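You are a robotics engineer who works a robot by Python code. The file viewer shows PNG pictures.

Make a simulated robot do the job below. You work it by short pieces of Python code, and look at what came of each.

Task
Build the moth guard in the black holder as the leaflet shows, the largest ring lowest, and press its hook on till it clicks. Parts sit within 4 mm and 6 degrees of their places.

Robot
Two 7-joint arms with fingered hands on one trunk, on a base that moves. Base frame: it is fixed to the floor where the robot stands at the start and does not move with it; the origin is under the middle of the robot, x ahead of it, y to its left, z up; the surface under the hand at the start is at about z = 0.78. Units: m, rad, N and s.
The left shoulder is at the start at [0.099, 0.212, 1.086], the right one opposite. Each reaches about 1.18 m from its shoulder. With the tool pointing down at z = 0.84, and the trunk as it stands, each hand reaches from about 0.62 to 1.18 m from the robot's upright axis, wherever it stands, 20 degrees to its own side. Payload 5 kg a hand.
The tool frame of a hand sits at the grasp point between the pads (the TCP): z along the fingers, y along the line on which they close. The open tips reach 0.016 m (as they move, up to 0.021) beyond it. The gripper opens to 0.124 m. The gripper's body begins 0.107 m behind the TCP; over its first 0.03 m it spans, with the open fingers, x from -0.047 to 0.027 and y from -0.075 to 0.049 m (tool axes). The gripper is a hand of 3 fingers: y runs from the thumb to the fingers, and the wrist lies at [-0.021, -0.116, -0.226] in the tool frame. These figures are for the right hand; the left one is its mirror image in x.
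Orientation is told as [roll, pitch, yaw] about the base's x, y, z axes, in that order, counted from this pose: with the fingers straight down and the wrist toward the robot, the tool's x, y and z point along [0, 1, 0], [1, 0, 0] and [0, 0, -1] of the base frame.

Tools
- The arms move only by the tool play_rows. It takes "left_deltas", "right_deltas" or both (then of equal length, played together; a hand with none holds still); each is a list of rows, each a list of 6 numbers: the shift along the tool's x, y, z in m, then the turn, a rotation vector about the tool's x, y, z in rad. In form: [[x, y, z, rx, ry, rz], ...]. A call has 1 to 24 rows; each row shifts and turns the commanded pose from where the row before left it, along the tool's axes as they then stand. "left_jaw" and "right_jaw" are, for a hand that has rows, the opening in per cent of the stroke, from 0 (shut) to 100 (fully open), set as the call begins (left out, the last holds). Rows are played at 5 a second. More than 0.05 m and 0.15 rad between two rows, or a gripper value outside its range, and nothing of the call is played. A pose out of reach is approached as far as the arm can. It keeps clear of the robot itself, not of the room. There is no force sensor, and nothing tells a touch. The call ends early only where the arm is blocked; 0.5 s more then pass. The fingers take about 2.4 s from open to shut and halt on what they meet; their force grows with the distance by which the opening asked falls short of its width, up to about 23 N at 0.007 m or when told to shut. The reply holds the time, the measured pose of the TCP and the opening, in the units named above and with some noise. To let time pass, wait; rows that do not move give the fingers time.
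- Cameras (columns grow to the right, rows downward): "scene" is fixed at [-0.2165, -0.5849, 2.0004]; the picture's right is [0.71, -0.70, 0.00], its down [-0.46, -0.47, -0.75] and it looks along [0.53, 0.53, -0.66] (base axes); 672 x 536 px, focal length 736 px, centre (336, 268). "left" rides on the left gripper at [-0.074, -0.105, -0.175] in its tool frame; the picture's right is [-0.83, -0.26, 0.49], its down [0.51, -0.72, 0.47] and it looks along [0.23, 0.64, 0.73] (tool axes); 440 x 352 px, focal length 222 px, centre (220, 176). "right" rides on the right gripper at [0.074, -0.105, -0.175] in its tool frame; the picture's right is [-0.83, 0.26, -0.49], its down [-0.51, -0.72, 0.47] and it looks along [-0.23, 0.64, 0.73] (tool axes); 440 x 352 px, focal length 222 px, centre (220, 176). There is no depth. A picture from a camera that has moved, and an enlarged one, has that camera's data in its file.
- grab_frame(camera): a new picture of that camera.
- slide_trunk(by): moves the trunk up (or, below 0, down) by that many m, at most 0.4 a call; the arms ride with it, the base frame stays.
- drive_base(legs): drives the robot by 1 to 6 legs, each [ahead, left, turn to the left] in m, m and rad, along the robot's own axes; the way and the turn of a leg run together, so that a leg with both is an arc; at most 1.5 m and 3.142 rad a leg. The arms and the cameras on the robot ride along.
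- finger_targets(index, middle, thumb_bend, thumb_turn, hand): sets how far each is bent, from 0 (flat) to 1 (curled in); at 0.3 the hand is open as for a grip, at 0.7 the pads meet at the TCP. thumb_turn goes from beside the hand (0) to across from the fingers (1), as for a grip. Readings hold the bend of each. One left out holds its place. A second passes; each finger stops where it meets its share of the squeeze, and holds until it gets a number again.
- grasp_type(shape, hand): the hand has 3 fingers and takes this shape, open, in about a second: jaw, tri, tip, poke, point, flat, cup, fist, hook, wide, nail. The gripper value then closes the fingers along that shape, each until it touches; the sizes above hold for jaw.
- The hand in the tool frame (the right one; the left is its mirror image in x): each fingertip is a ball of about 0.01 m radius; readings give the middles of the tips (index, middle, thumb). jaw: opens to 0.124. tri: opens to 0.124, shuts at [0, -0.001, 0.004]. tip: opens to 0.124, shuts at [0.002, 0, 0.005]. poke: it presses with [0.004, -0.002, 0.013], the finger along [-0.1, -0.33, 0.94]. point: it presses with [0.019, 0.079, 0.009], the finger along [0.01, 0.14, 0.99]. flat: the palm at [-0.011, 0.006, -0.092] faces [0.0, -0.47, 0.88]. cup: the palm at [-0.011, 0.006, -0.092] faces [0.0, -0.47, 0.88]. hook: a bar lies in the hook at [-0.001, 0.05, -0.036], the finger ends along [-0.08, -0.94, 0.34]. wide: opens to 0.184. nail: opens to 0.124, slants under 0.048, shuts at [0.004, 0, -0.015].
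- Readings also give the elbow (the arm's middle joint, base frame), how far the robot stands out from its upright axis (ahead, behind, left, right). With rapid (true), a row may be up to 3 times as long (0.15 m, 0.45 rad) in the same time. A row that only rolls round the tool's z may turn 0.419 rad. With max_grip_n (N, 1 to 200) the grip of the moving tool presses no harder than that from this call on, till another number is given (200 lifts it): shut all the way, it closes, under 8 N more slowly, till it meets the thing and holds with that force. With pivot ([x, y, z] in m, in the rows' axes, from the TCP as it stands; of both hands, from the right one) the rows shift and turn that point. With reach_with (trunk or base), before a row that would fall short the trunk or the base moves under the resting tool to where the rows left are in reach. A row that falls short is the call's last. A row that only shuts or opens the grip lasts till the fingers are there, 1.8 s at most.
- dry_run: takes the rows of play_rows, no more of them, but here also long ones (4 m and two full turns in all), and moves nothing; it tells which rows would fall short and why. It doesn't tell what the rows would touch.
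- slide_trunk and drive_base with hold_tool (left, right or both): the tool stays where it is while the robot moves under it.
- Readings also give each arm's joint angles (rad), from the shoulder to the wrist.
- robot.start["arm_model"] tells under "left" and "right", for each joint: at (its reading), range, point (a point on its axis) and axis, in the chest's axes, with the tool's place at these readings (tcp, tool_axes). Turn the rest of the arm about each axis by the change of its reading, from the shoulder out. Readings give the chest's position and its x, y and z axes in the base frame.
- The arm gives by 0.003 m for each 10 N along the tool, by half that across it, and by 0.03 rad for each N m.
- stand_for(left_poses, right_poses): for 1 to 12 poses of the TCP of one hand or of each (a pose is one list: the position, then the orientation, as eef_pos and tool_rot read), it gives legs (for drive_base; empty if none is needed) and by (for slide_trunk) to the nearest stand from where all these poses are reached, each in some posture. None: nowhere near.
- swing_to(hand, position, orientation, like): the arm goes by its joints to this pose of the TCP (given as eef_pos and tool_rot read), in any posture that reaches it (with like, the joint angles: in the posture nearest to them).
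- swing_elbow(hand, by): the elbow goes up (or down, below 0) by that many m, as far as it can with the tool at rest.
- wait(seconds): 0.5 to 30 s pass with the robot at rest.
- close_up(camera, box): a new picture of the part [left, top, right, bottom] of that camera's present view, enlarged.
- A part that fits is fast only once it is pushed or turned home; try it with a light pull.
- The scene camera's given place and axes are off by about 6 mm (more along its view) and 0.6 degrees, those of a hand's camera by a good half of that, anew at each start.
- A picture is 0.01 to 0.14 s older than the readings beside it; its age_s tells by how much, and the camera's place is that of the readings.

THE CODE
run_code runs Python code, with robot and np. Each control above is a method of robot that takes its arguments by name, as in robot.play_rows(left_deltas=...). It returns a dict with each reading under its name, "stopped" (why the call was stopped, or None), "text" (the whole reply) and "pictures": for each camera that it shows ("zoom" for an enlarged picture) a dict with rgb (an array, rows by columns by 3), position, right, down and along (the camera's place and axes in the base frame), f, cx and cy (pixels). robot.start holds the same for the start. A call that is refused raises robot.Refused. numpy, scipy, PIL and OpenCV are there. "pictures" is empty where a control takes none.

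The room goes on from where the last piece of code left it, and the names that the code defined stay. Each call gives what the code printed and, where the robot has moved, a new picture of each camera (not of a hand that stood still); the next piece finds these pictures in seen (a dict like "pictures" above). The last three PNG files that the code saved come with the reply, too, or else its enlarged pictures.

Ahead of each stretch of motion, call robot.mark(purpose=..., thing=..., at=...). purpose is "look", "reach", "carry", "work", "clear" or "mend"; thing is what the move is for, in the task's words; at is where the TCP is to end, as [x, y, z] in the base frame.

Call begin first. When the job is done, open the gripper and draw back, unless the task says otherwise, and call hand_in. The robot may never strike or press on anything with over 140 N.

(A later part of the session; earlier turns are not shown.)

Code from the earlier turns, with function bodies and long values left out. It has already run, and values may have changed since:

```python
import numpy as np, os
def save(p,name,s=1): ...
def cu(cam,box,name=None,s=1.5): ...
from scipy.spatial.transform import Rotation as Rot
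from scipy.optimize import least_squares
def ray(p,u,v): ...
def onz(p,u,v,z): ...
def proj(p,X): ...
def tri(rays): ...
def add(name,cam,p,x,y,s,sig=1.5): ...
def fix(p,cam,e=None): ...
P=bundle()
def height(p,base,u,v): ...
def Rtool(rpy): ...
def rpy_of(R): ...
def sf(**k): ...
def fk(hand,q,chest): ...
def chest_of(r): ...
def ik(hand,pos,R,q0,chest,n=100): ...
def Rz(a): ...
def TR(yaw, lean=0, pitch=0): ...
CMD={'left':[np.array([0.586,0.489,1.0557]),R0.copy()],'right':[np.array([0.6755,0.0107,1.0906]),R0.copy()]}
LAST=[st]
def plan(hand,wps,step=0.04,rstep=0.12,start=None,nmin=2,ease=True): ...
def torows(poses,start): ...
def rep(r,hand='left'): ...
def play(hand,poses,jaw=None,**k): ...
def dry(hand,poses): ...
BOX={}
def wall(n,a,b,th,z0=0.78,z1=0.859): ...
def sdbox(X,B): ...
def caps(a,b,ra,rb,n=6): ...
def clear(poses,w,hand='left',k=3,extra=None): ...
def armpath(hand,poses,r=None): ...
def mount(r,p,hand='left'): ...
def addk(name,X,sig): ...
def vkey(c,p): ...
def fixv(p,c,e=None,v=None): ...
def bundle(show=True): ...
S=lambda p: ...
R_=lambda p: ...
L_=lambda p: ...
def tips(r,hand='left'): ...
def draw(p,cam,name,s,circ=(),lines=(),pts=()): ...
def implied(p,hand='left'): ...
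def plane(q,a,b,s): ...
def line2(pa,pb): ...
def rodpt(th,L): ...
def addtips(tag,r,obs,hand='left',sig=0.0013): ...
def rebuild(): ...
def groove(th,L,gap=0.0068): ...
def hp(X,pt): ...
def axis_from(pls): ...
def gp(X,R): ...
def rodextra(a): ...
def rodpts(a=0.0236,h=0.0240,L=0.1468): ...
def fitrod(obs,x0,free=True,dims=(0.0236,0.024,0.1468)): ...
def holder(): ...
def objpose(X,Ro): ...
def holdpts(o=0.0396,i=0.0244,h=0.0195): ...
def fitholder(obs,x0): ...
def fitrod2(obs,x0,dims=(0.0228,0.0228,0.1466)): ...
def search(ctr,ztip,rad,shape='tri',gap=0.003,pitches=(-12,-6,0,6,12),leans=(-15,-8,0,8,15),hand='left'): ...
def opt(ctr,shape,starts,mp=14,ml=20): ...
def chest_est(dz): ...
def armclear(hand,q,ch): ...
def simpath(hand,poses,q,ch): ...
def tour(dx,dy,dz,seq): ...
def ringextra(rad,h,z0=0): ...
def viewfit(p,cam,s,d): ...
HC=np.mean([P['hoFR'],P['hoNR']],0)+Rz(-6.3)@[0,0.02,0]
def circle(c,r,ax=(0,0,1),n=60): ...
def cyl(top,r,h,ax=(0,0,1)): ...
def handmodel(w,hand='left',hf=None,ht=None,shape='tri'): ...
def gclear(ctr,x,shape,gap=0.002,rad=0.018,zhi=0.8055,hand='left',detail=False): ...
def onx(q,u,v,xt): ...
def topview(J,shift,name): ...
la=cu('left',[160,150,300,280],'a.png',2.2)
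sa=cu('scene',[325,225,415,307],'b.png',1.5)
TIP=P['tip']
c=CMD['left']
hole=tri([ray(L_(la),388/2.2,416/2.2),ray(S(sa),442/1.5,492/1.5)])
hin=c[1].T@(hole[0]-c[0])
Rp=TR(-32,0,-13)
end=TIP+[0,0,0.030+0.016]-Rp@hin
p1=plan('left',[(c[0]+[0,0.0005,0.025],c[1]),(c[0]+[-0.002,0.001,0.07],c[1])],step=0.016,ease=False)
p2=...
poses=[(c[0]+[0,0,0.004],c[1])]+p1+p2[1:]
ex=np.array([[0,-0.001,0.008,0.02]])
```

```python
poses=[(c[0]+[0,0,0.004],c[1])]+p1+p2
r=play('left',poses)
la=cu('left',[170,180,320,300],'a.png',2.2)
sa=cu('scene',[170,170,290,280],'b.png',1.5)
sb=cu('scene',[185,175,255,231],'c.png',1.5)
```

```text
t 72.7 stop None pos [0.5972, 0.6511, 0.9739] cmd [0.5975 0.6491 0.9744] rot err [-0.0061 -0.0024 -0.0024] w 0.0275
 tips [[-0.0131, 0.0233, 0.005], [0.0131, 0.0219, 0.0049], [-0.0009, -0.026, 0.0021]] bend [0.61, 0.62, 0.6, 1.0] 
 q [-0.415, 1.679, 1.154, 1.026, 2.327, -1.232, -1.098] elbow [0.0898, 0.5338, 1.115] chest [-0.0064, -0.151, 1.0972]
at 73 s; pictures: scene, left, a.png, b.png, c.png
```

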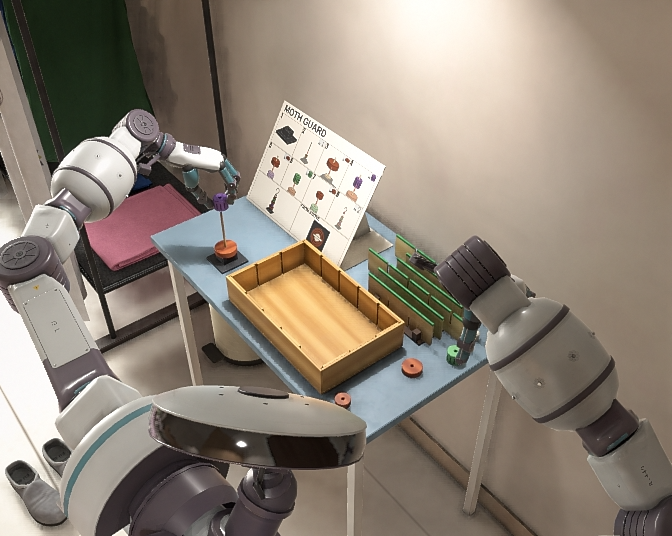

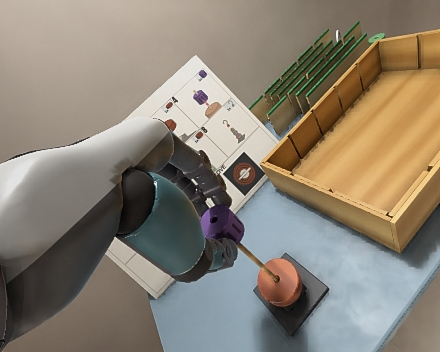

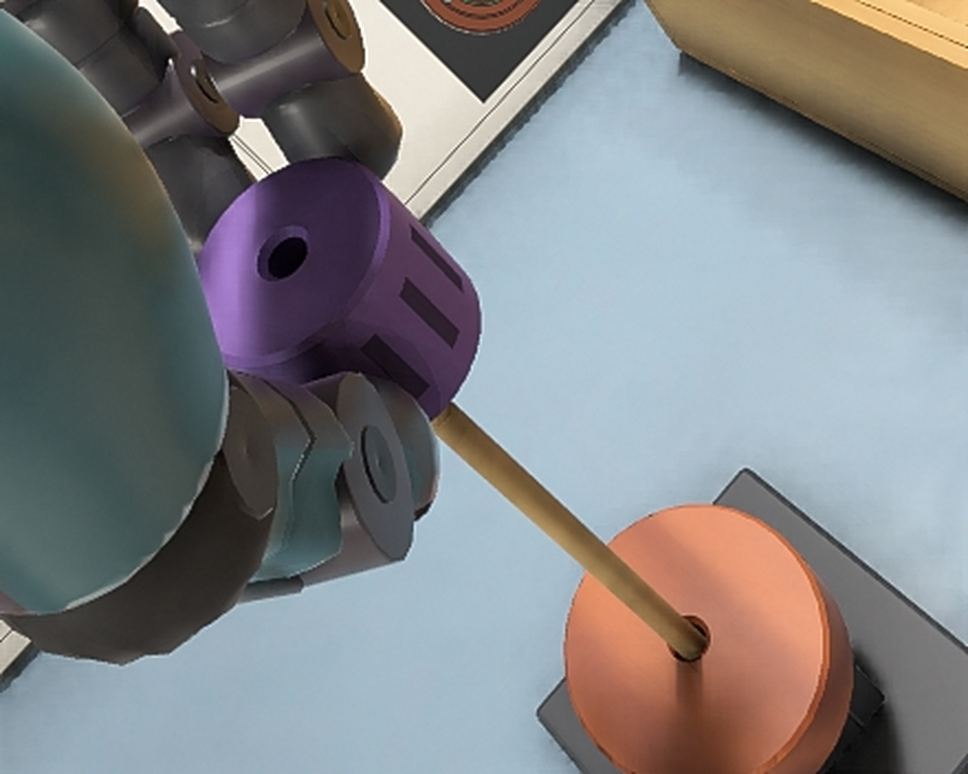

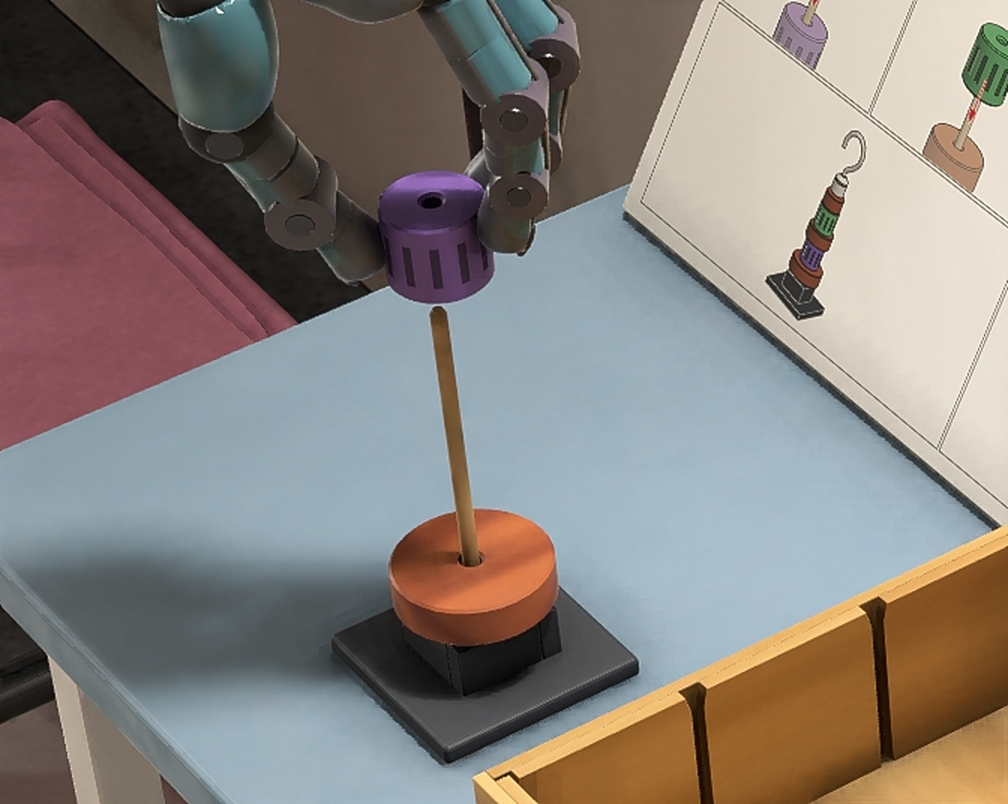

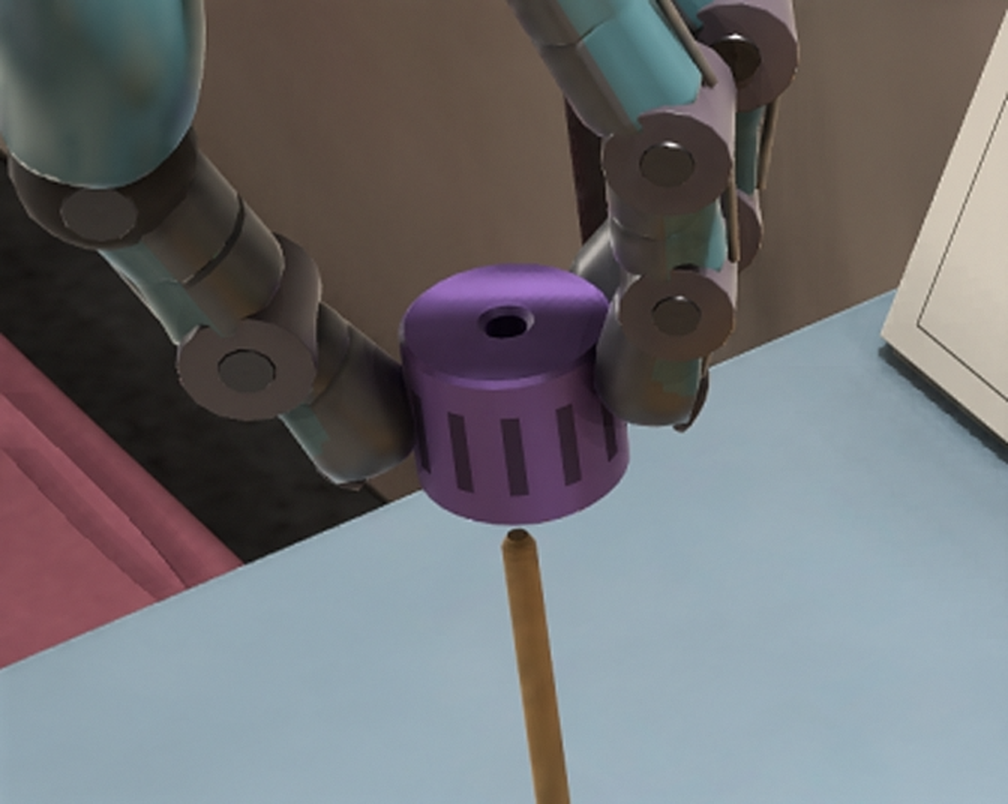

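```python
P['pFR']=HC+Rz(-6.3)@[0.04,-0.04,-0.019]
def rodline(ql,sl_,l1,l2,qs,ss,s1_,s2_):
    pa,pb=plane(ql,l1,l2,sl_),plane(qs,s1_,s2_,ss);d=np.cross(pa[1],pb[1]);d*=np.sign(d[2])/np.linalg.norm(d)
    o,dr=ray(qs,s1_[0]/ss,s1_[1]/ss); X=o+dr*((pa[0]-o)@pa[1])/(dr@pa[1]); return X,d
P['r1']=np.r_[TIP[:2],0.8268]
viewfit(la,'left',2.2,dict(r1=(688,638)))
tipn,rax=rodline(L_(la),2.2,(445,415),(690,640),S(sb),1.5,(518,536),(553,800));print('tip',tipn,rax,TIP)
hole,e=tri([ray(L_(la),283/2.2,253/2.2),ray(S(sb),506/1.5,322/1.5)]);print(hole,e)
cax,sv=axis_from([plane(L_(la),(406,285),(453.5,340.5),2.2),plane(S(sb),(511,420),(520,495),1.5),plane(S(sb),(456,414),(465,491),1.5),plane(S(sb),(565,405),(574,484),1.5)]);print(cax,sv)
def fitcyl(top,ax,rad,h,edges):
    # edges: (q,scale,which circle,[points])
    def res(x):
        a=np.array([x[3],x[4],1.]);a/=np.linalg.norm(a);r=[]
        for q,s,w,pts in edges:
            if w=='hole': r.append((proj(q,x[:3])*s-pts)*2);continue
            C=np.array(circle(x[:3],rad-0.001,a,400) if w=='top' else circle(x[:3]-a*(x[5]-0.001),rad,a,400));uv=proj(q,C)*s;ctr=uv.mean(0)
            for p in pts:
                i=np.linalg.norm(uv-p,axis=1).argmin();t=uv[(i+1)%399]-uv[i-1 if i else 398];t/=np.linalg.norm(t);n=np.array([t[1],-t[0]]);n*=np.sign(n@(uv[i]-ctr));r.append([(p-uv[i])@n])
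        r.append([(x[5]-h)/0.0003]);return np.concatenate(r)
    s=least_squares(res,np.r_[top,ax[0]/ax[2],ax[1]/ax[2],h],x_scale=[.001]*3+[.01,.01,.001],diff_step=None)
    a=np.array([s.x[3],s.x[4],1.]);a/=np.linalg.norm(a);print('cyl',s.x,'rms',np.sqrt(np.mean(s.fun**2)));return s.x[:3],a,s.x[5]
top,cax,hh=fitcyl(hole,cax,0.018,0.030,[(L_(la),2.2,'hole',np.array([283,253])),(S(sb),1.5,'hole',np.array([506,322])),
 (L_(la),2.2,'bot',np.array([(481,320),(472,368),(452,400),(474,290)])),(S(sb),1.5,'bot',np.array([(523,524),(460,516),(590,506),(629,462),(422,488)])),
 (L_(la),2.2,'top',np.array([(379,212),(352,290),(290,343),(330,159),(250,183)])),(S(sb),1.5,'top',np.array([(500,264),(505,379),(402,330)]))])
bot=top-cax*hh;print('bottom-tip',bot-tipn,'tilt',np.degrees(cax-rax))
ln=cyl(top,0.018,hh,cax)+[[tipn,tipn-rax*0.107]]
draw(la,'left','a.png',2.2,lines=ln);draw(sb,'scene','b.png',1.5,lines=ln)
```

```text
view [-0.0001 -0.0011 -0.     -0.0005  0.0001  0.    ] rms 0.4377625139009995
tip [0.5979 0.6522 0.9343] [-0.001   0.0003  1.    ] [0.598  0.6521 0.9342]
[0.6002 0.6505 0.9791] [0.0005, 0.0005]
[-0.0231 -0.0541  0.9983] [1.7891 0.8939 0.0044]
cyl [ 0.6003  0.6505  0.9793  0.0074 -0.0157  0.0304] rms 2.9504925853237007
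bottom-tip [ 0.0022 -0.0013  0.0146] tilt [ 0.4833 -0.9122 -0.0086]
at 73 s; pictures: a.png, b.png
```

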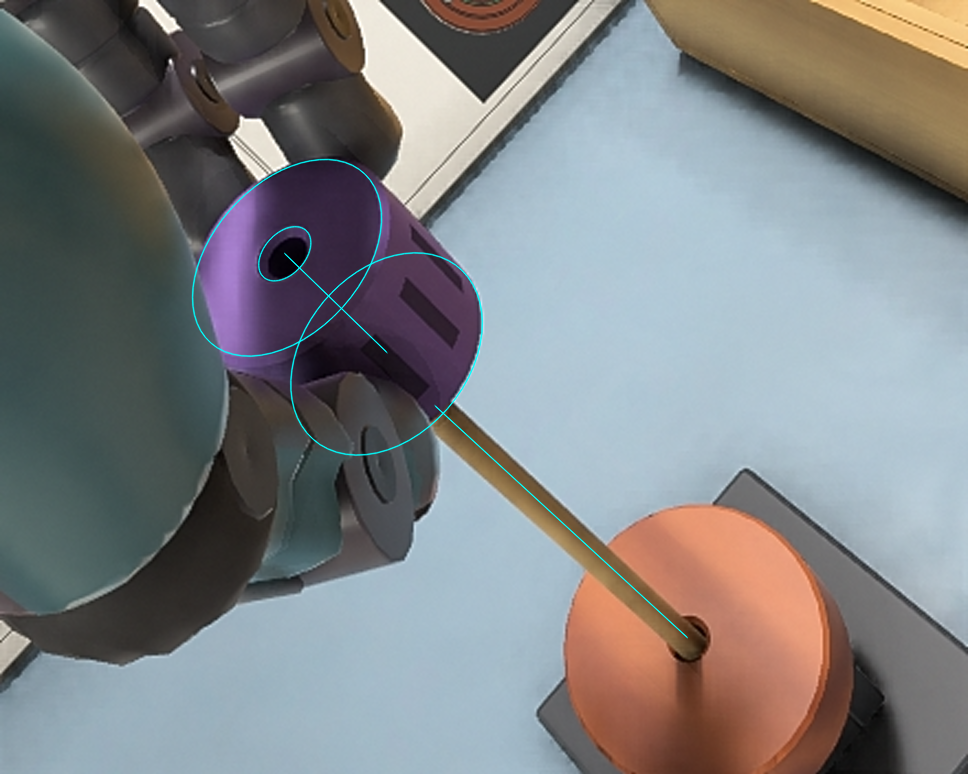

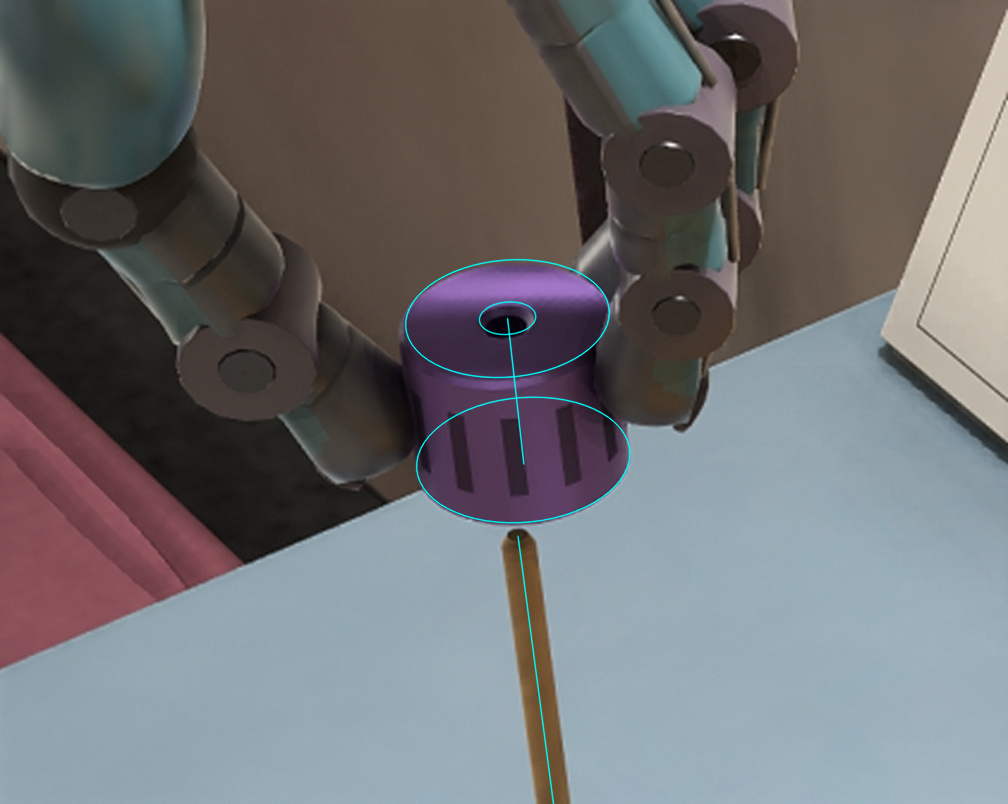

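```python
def align(bot,cax,tipn,rax=np.array([0,0,1.])):
    c=CMD['left'];w=np.cross(cax,rax);Q=Rot.from_rotvec(w).as_matrix()
    return np.r_[tipn[:2],bot[2]]+Q@(c[0]-bot),Q@c[1]
p0,Rn=align(bot,cax,tipn)
r=play('left',[(p0-[0,0,d],Rn) for d in (0.003,0.008,0.012,0.016,0.020,0.025,0.030)])
la=cu('left',[170,180,320,300],'a.png',2.2)
sa=cu('scene',[170,175,290,280],'b.png',1.5)
```

```text
t 74.5 stop None pos [0.5951, 0.6519, 0.9425] cmd [0.5951 0.6508 0.9445] rot err [0.0015 0.0035 0.0007] w 0.0258
 tips [[-0.0131, 0.0233, 0.005], [0.0124, 0.0224, 0.0052], [0.0003, -0.0256, 0.0038]] bend [0.61, 0.62, 0.61, 1.0] 
 q [-0.449, 1.663, 1.126, 1.037, 2.374, -1.189, -1.143] elbow [0.0867, 0.5348, 1.1082] chest [-0.0062, -0.1509, 1.0971]
at 74 s; pictures: scene, left, a.png, b.png
```

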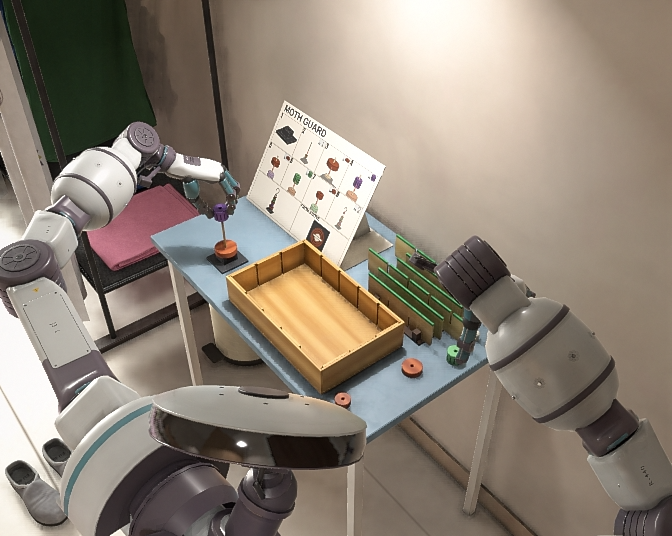

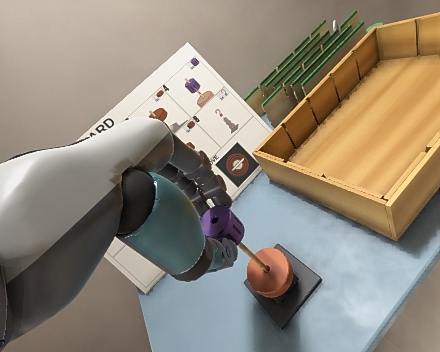

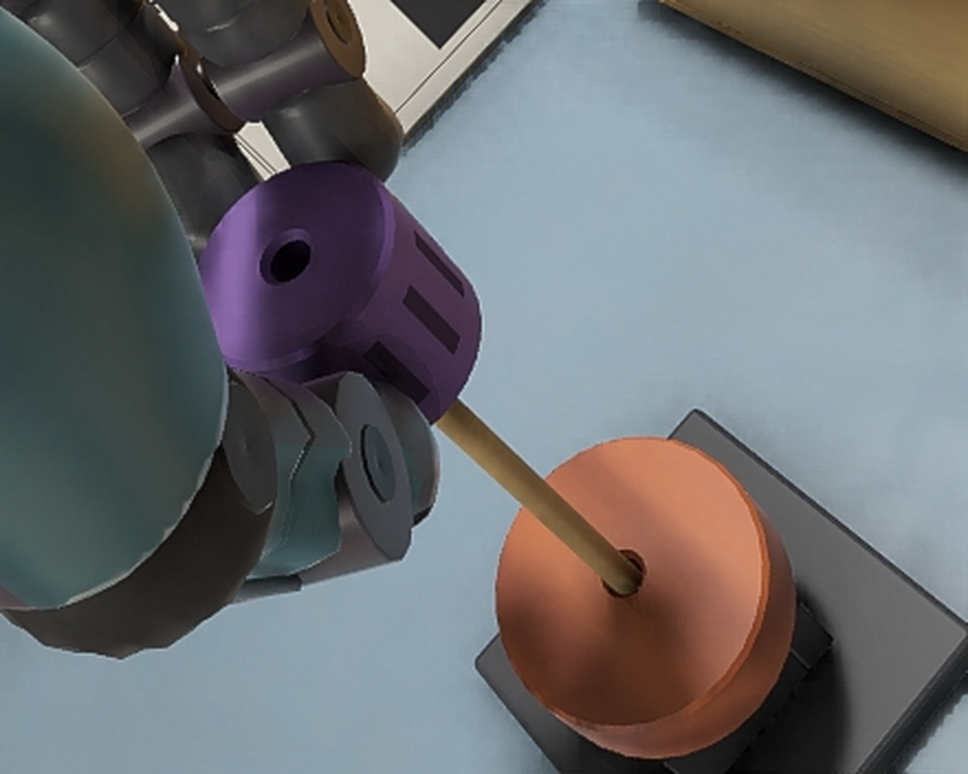

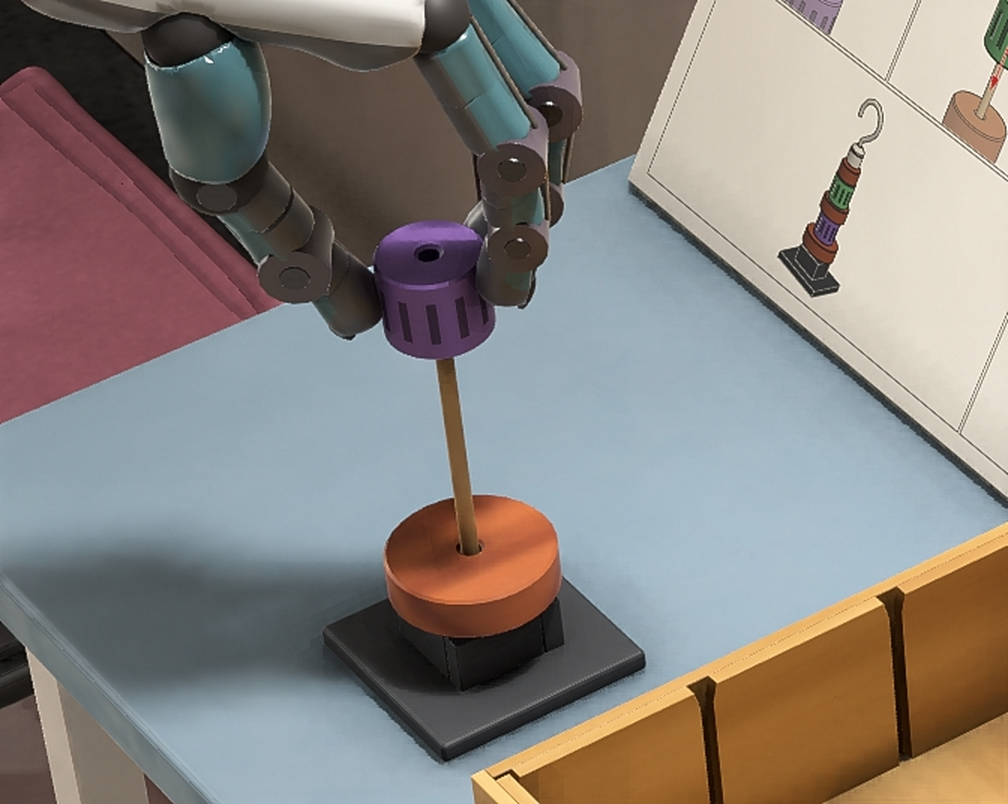

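```python
c=CMD['left']
r=play('left',plan('left',[(c[0]+[0.0003,-0.0003,-0.081],c[1])],step=0.016))
sa=cu('scene',[170,180,290,285],'a.png',1.5)
```

```text
t 76.4 stop None pos [0.5949, 0.651, 0.8618] cmd [0.5954 0.6505 0.8635] rot err [0.0015 0.0055 0.0007] w 0.0258
 tips [[-0.0131, 0.0233, 0.005], [0.0124, 0.0224, 0.0052], [0.0003, -0.0256, 0.0038]] bend [0.61, 0.62, 0.61, 1.0] 
 q [-0.552, 1.663, 1.042, 1.044, 2.515, -1.073, -1.274] elbow [0.0843, 0.534, 1.095] chest [-0.0063, -0.151, 1.0972]
at 76 s; pictures: scene, left, a.png
```

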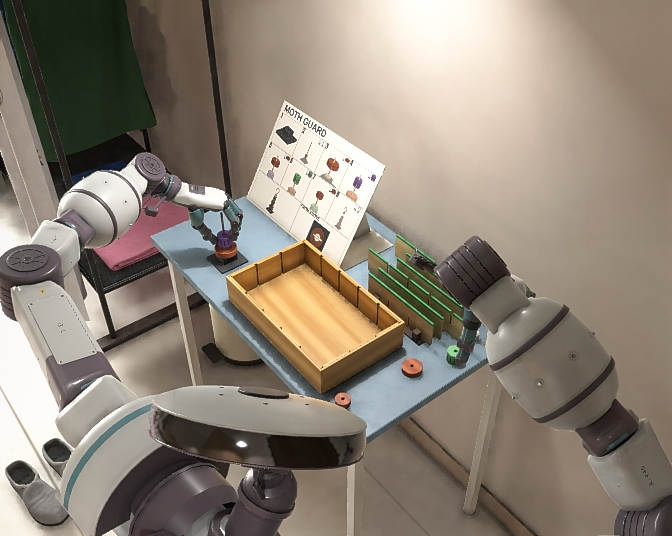

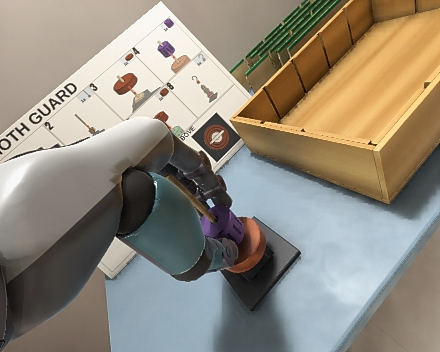

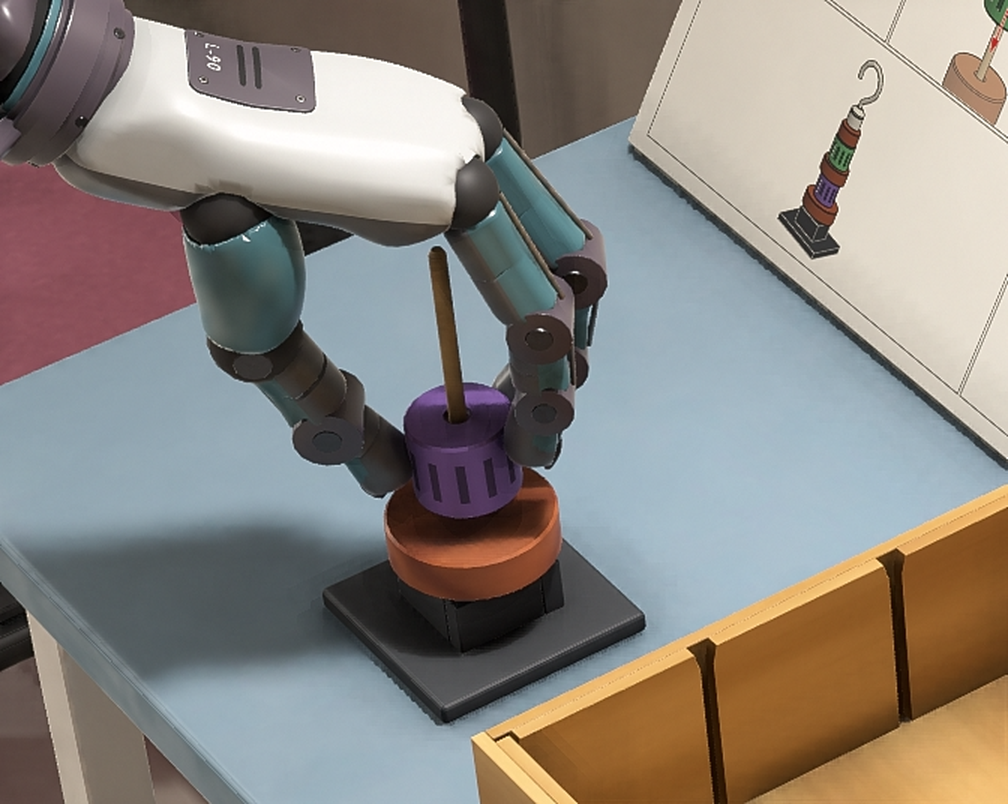

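```python
BOX['green']=(np.r_[P['green'][:2],0.795],np.eye(3),np.array([0.017,0.017,0.015]))
BOX['stack']=(np.r_[TIP[:2],0.82],np.eye(3),np.array([0.025,0.025,0.035]))
MD=P['med']
for y in (-15,-25,-35,-45): print(y,[x for x in clear([(np.r_[MD[:2],0.797],TR(y))],0.064,k=4) if x[0]!='table'][:2])
robot.mark(purpose='clear',thing='purple cage',at=[0.597,0.64,0.97])
c=CMD['left'];Rm=TR(-33,0,-1)
poses=[tuple(c),tuple(c)]+plan('left',[(c[0]+[0.001,0,0.06],TR(-32,0,-8)),(c[0]+[0.002,-0.006,0.105],TR(-32,0,-3))],step=0.03,ease=False)
r=play('left',poses,jaw=52)
sa=cu('scene',[180,200,280,280],'a.png',1.5)
robot.mark(purpose='reach',thing='middle ring',at=[float(MD[0]),float(MD[1]),0.797])
poses=plan('left',[(np.array([0.61,0.55,0.98]),TR(-33)),(np.array([0.64,0.22,0.935]),Rm),(np.r_[MD[:2]+[-0.001,0.015],0.885],Rm),(np.r_[MD[:2],0.826],Rm)],step=0.044)
print(len(poses),clear(poses,0.064),simpath('left',poses,LAST[-1]['left_joint angles'],chest_of(LAST[-1])))
```

```text
-15 [('d1', (0.019, 0, [0.014, 0.05, -0.042])), ('green', (0.0198, 0, [-0.012, 0.049, -0.015]))]
-25 [('green', (0.021, 0, [0.012, 0.049, -0.015])), ('d1', (0.0243, 0, [0.014, 0.05, -0.042]))]
-35 [('green', (0.0187, 0, [0.012, 0.049, -0.015])), ('dr2', (0.0285, 0, [0.0, -0.051, -0.061]))]
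-45 [('green', (0.0204, 0, [0.012, 0.049, -0.015])), ('dr2', (0.0211, 0, [0.0, -0.051, -0.061]))]
t 79.6 stop None pos [0.5962, 0.6448, 0.9677] cmd [0.5974 0.6445 0.9685] rot err [-0.0046  0.0051 -0.0015] w 0.0631
 tips [[-0.0132, 0.0423, 0.0049], [0.0125, 0.0423, 0.0043], [0.0002, -0.0425, 0.0032]] bend [0.49, 0.49, 0.5, 1.0] 
 q [-0.419, 1.723, 1.169, 1.042, 2.152, -1.295, -0.991] elbow [0.108, 0.5282, 1.1256] chest [-0.0065, -0.1513, 1.0976]
17 [('green', (0.0285, 16, [0.012, 0.044, -0.0])), ('dr2', (0.0304, 13, [0.0, -0.042, 0.003])), ('table', (0.0308, 16, [0.0, -0.042, 0.003]))] (array([-0.5643,  2.1008,  1.0223,  1.99  ,  1.3523, -0.678 ,  0.486 ]), np.float64(0.00012635516064566808), (0.135, 'dr2'))
at 80 s; pictures: scene, left, a.png
```

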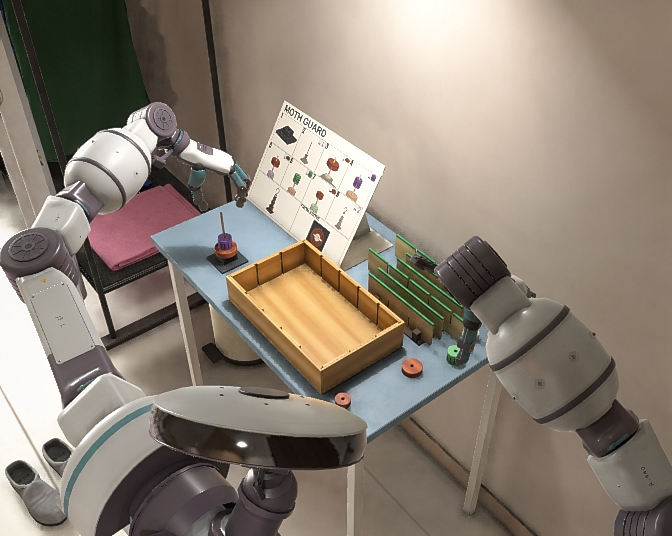

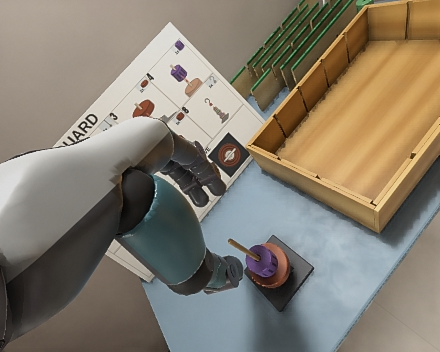

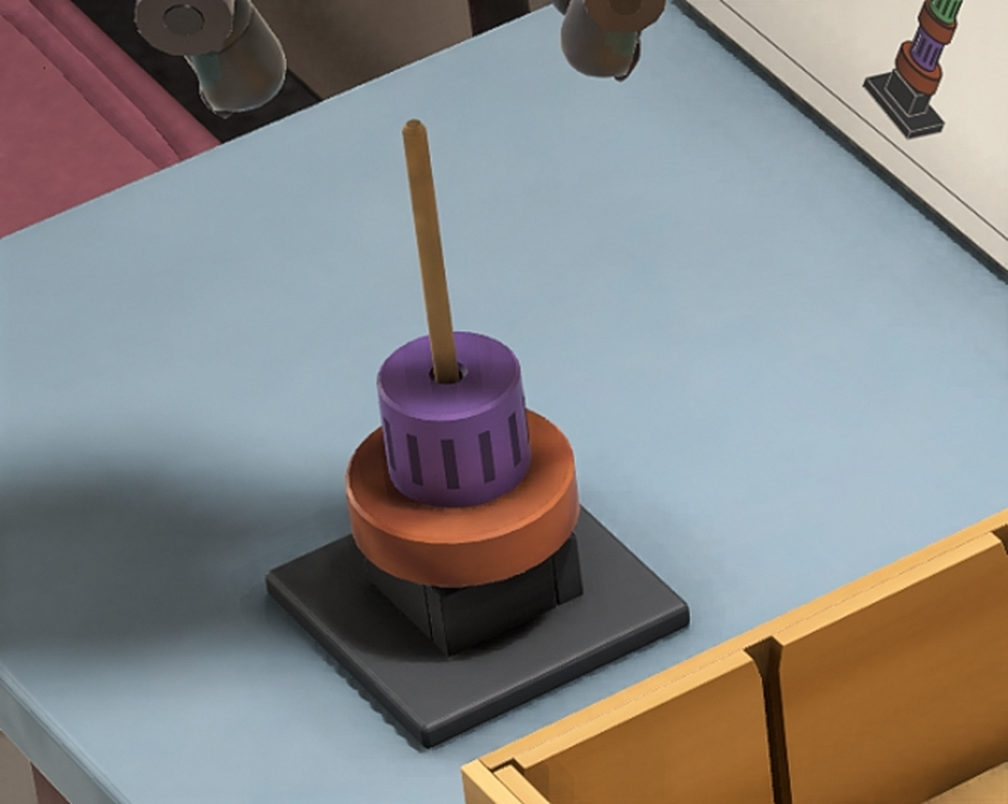

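```python
print('cage top',height(S(sa),TIP,448/1.5,372/1.5))
r=play('left',poses,max_grip_n=10)
la=cu('left',[165,170,305,290],'a.png',2.2)
sa=cu('scene',[365,320,475,400],'b.png',1.5)
lb=cu('left',[150,60,290,172],'c.png',2.2)
print(proj(L_(la),MD)*2.2,proj(S(sa),MD)*1.5)
```

```text
cage top (np.float64(0.8571350440816503), [0.0001, 0.0001])
t 83.4 stop None pos [0.6517, 0.0683, 0.8261] cmd [0.6518 0.0676 0.826 ] rot err [ 0.0005 -0.001   0.001 ] w 0.0631
 tips [[-0.0132, 0.0423, 0.0049], [0.0125, 0.0423, 0.0043], [0.0002, -0.0425, 0.0032]] bend [0.49, 0.49, 0.5, 1.0] 
 q [-0.599, 2.094, 1.054, 1.984, 1.347, -0.688, 0.476] elbow [0.2637, 0.4624, 1.1613] chest [-0.0069, -0.1507, 1.101]
[476.2156 404.006 ] [432.6305 453.7725]
at 83 s; pictures: scene, left, a.png, b.png, c.png
```

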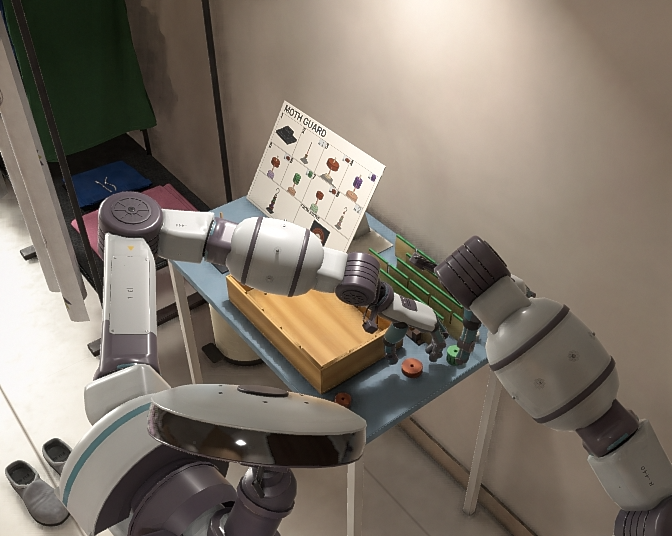

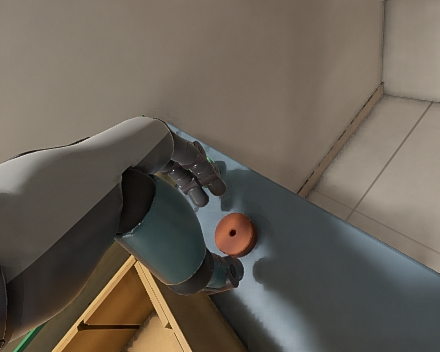

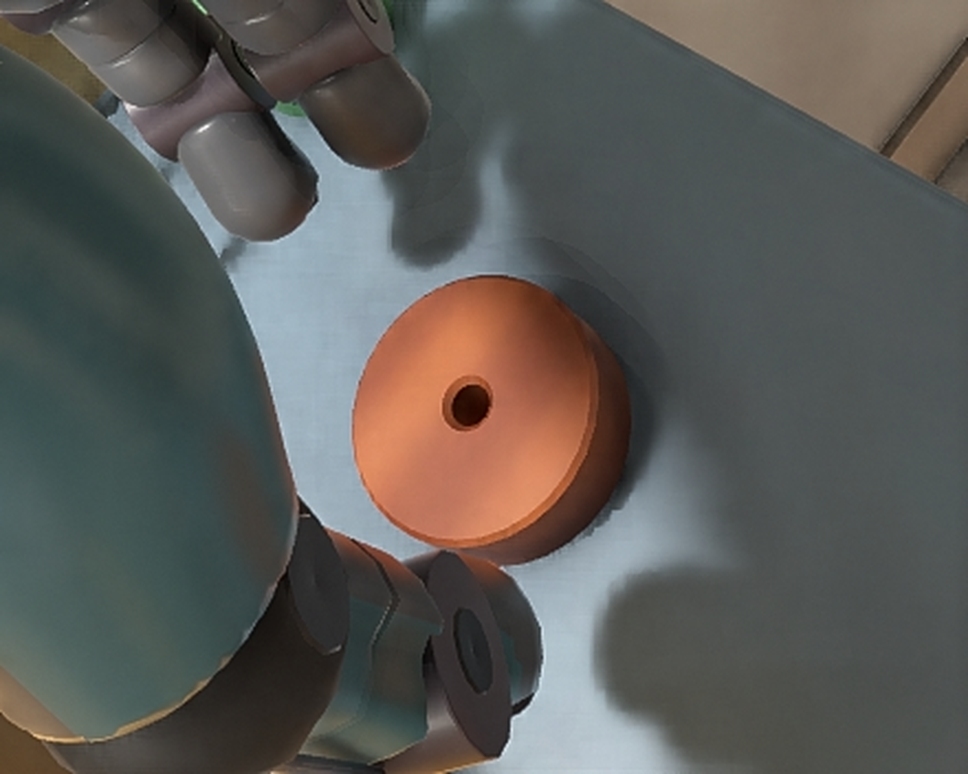

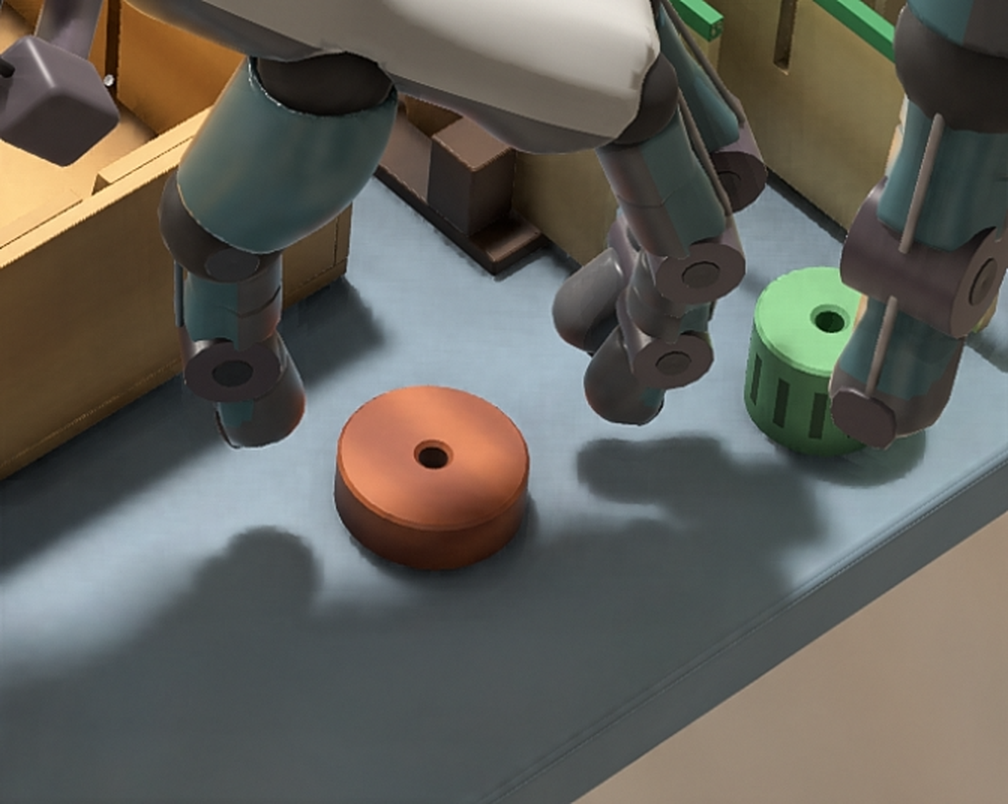

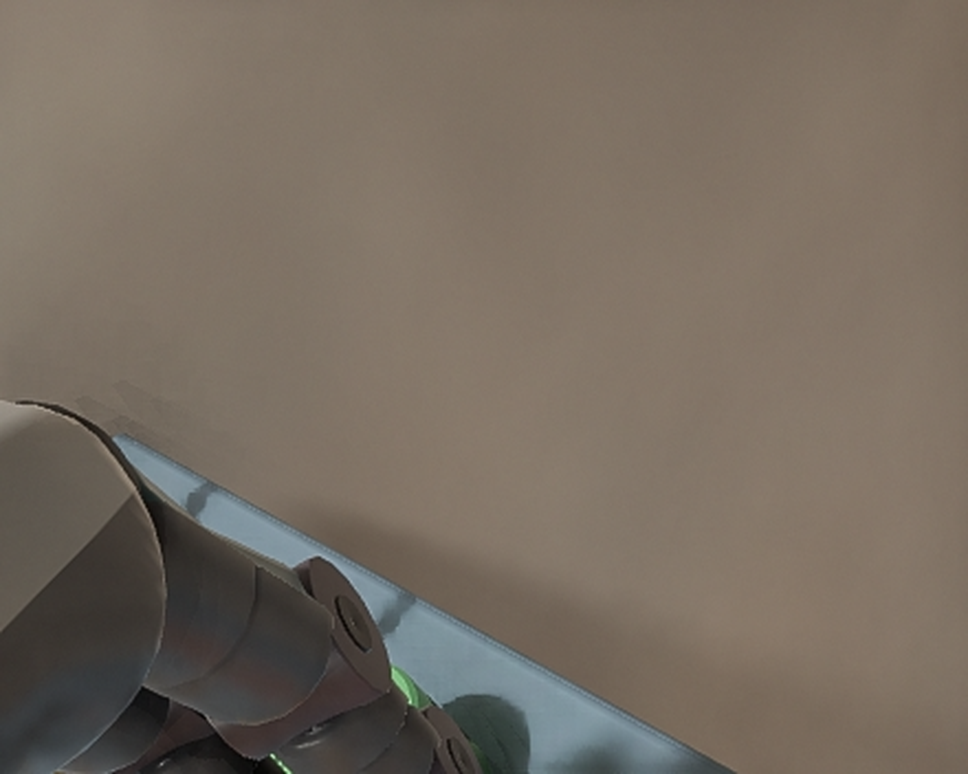

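```python
c=CMD['left']
r=play('left',plan('left',[(np.r_[MD[:2]+[0.0005,-0.0003],0.7966],c[1])],step=0.011))
c=CMD['left']
r=play('left',[tuple(c)],jaw=0,max_grip_n=10)
la=cu('left',[165,165,305,285],'a.png',2.2)
sa=cu('scene',[365,325,465,405],'b.png',1.5)
```

```text
t 84.7 stop None pos [0.6535, 0.0669, 0.7958] cmd [0.6523 0.0673 0.7966] rot err [-0.0025 -0.002   0.002 ] w 0.0636
 tips [[-0.0132, 0.0423, 0.0049], [0.0125, 0.0423, 0.0043], [0.0002, -0.0425, 0.0032]] bend [0.49, 0.49, 0.5, 1.0] 
 q [-0.635, 2.107, 1.03, 1.976, 1.288, -0.644, 0.513] elbow [0.2713, 0.4567, 1.1542] chest [-0.007, -0.1505, 1.101]
t 86.8 stop None pos [0.6543, 0.0676, 0.798] cmd [0.6523 0.0673 0.7966] rot err [ 0.0005 -0.001   0.    ] w 0.035
 tips [[-0.0126, 0.027, 0.005], [0.0123, 0.0244, 0.0035], [0.0001, -0.0315, 0.0043]] bend [0.59, 0.61, 0.57, 1.0] 
 q [-0.634, 2.107, 1.031, 1.976, 1.288, -0.646, 0.513] elbow [0.2713, 0.4567, 1.1542] chest [-0.0071, -0.1506, 1.101]
at 87 s; pictures: scene, left, a.png, b.png
```

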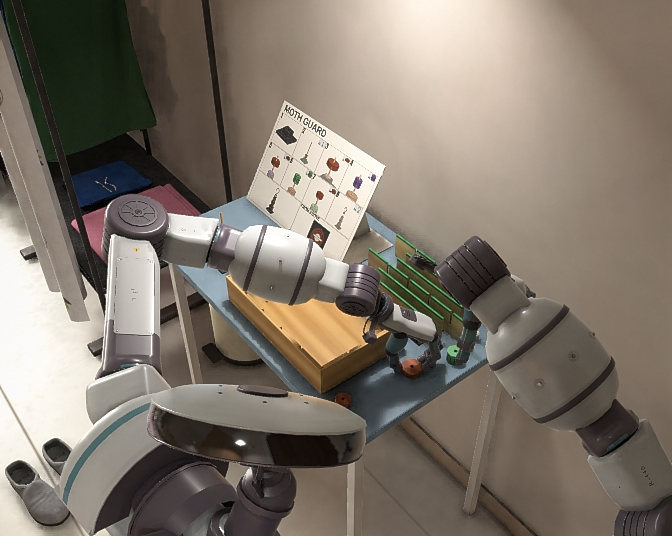

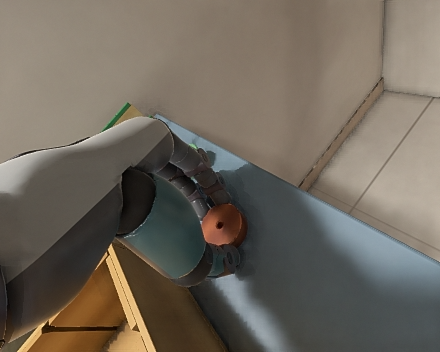

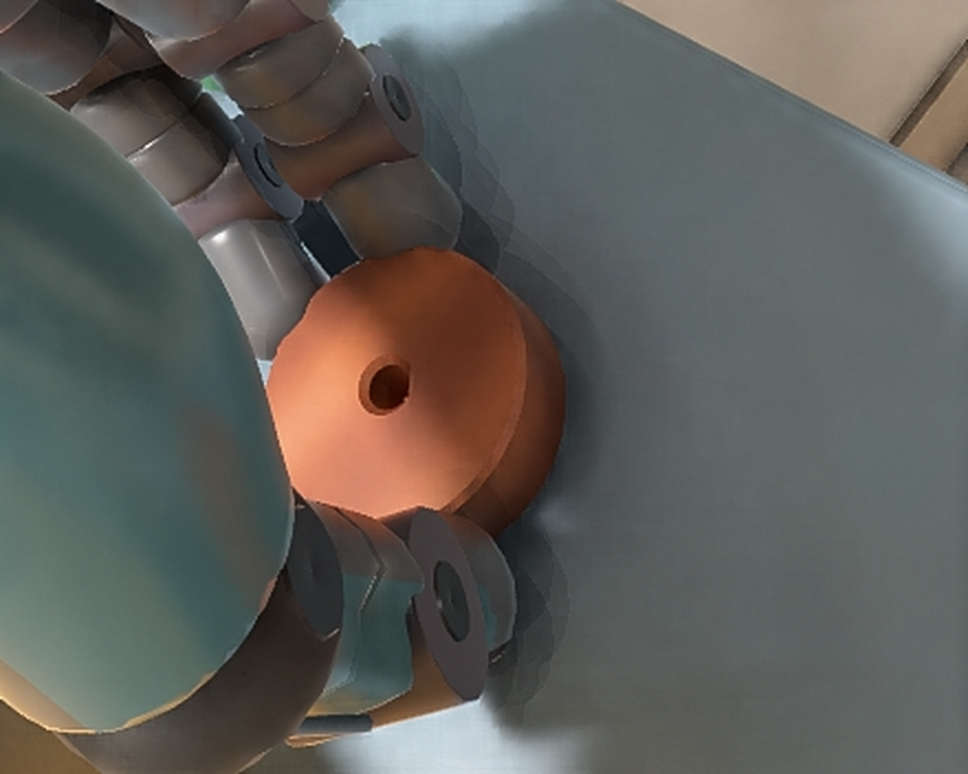

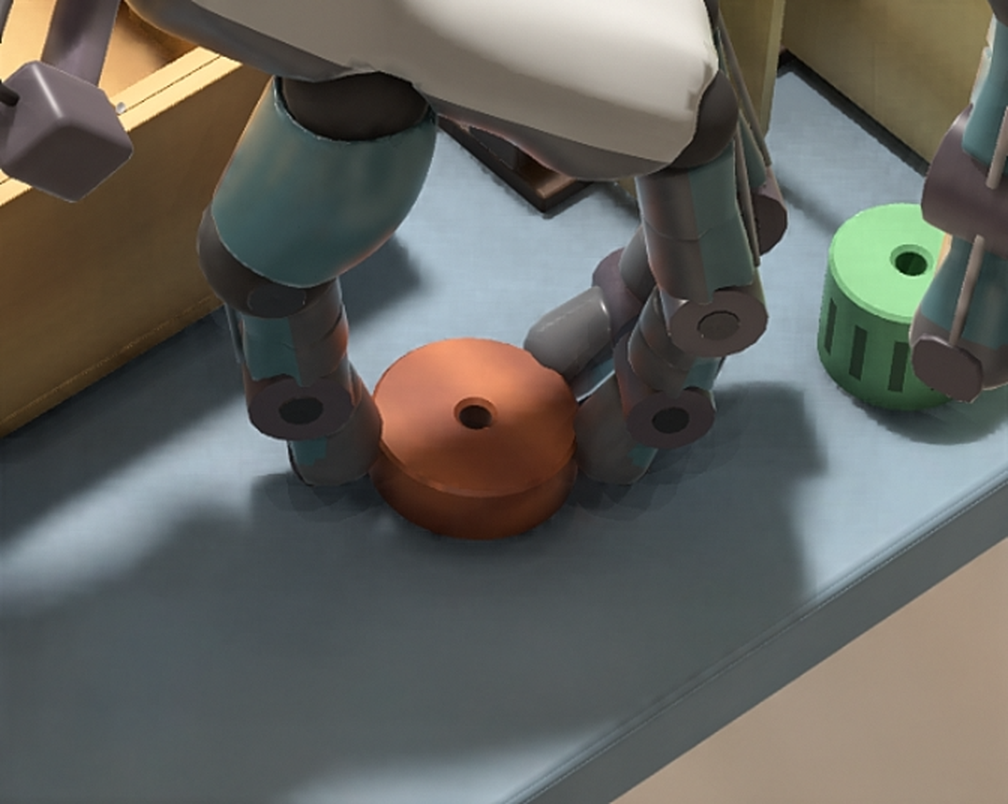

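```python
robot.mark(purpose='carry',thing='middle ring',at=[float(TIP[0]),float(TIP[1]),0.875])
c=CMD['left']
hole=tri([ray(L_(la),385/2.2,385/2.2),ray(S(sa),476/1.5,412/1.5)]);print(hole); hin=c[1].T@(hole[0]-c[0]);print(hin)
Rp=TR(-32,0,-0.5)
end=TIP+[0,0,0.016+0.021]-Rp@hin
poses=plan('left',[(c[0]+[0,0,0.03],c[1]),(c[0]+[-0.003,0.02,0.10],c[1]),(np.array([0.625,0.33,0.975]),TR(-33)),(end+[0.003,-0.05,0.008],Rp),(end,Rp)],step=0.042)
print(len(poses),clear(poses[2:],0.04,extra=ringextra(0.023,0.016)),simpath('left',poses,LAST[-1]['left_joint angles'],chest_of(LAST[-1])))
r=play('left',poses)
la=cu('left',[170,180,320,300],'a.png',2.2)
sa=cu('scene',[180,180,280,260],'b.png',1.5)
```

```text
(array([0.6522, 0.0675, 0.7958]), [0.0005, 0.0005])
[ 0.0001 -0.0002  0.0008]
19 [('rod', (0.0198, 16, [0.006, -0.014, 0.008])), ('dr2', (0.0338, 0, [0.013, -0.008, 0.008])), ('dr1', (0.0374, 0, [0.015, -0.0, 0.008]))] (array([-0.4221,  1.761 ,  1.1537,  0.9884,  2.1403, -1.3306, -1.    ]), np.float64(0.00017951983293552922), (0.12, 'dr2'))
t 91.1 stop None pos [0.5972, 0.6533, 0.9702] cmd [0.5982 0.6519 0.9719] rot err [-0.0043  0.001  -0.0015] w 0.034
 tips [[-0.0126, 0.027, 0.005], [0.0126, 0.0233, 0.0049], [-0.0001, -0.0303, 0.0037]] bend [0.58, 0.62, 0.57, 1.0] 
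 q [-0.368, 1.759, 1.1, 0.993, 2.152, -1.326, -1.002] elbow [0.1189, 0.5253, 1.1347] chest [-0.0055, -0.1489, 1.0958]
at 91 s; pictures: scene, left, a.png, b.png
```

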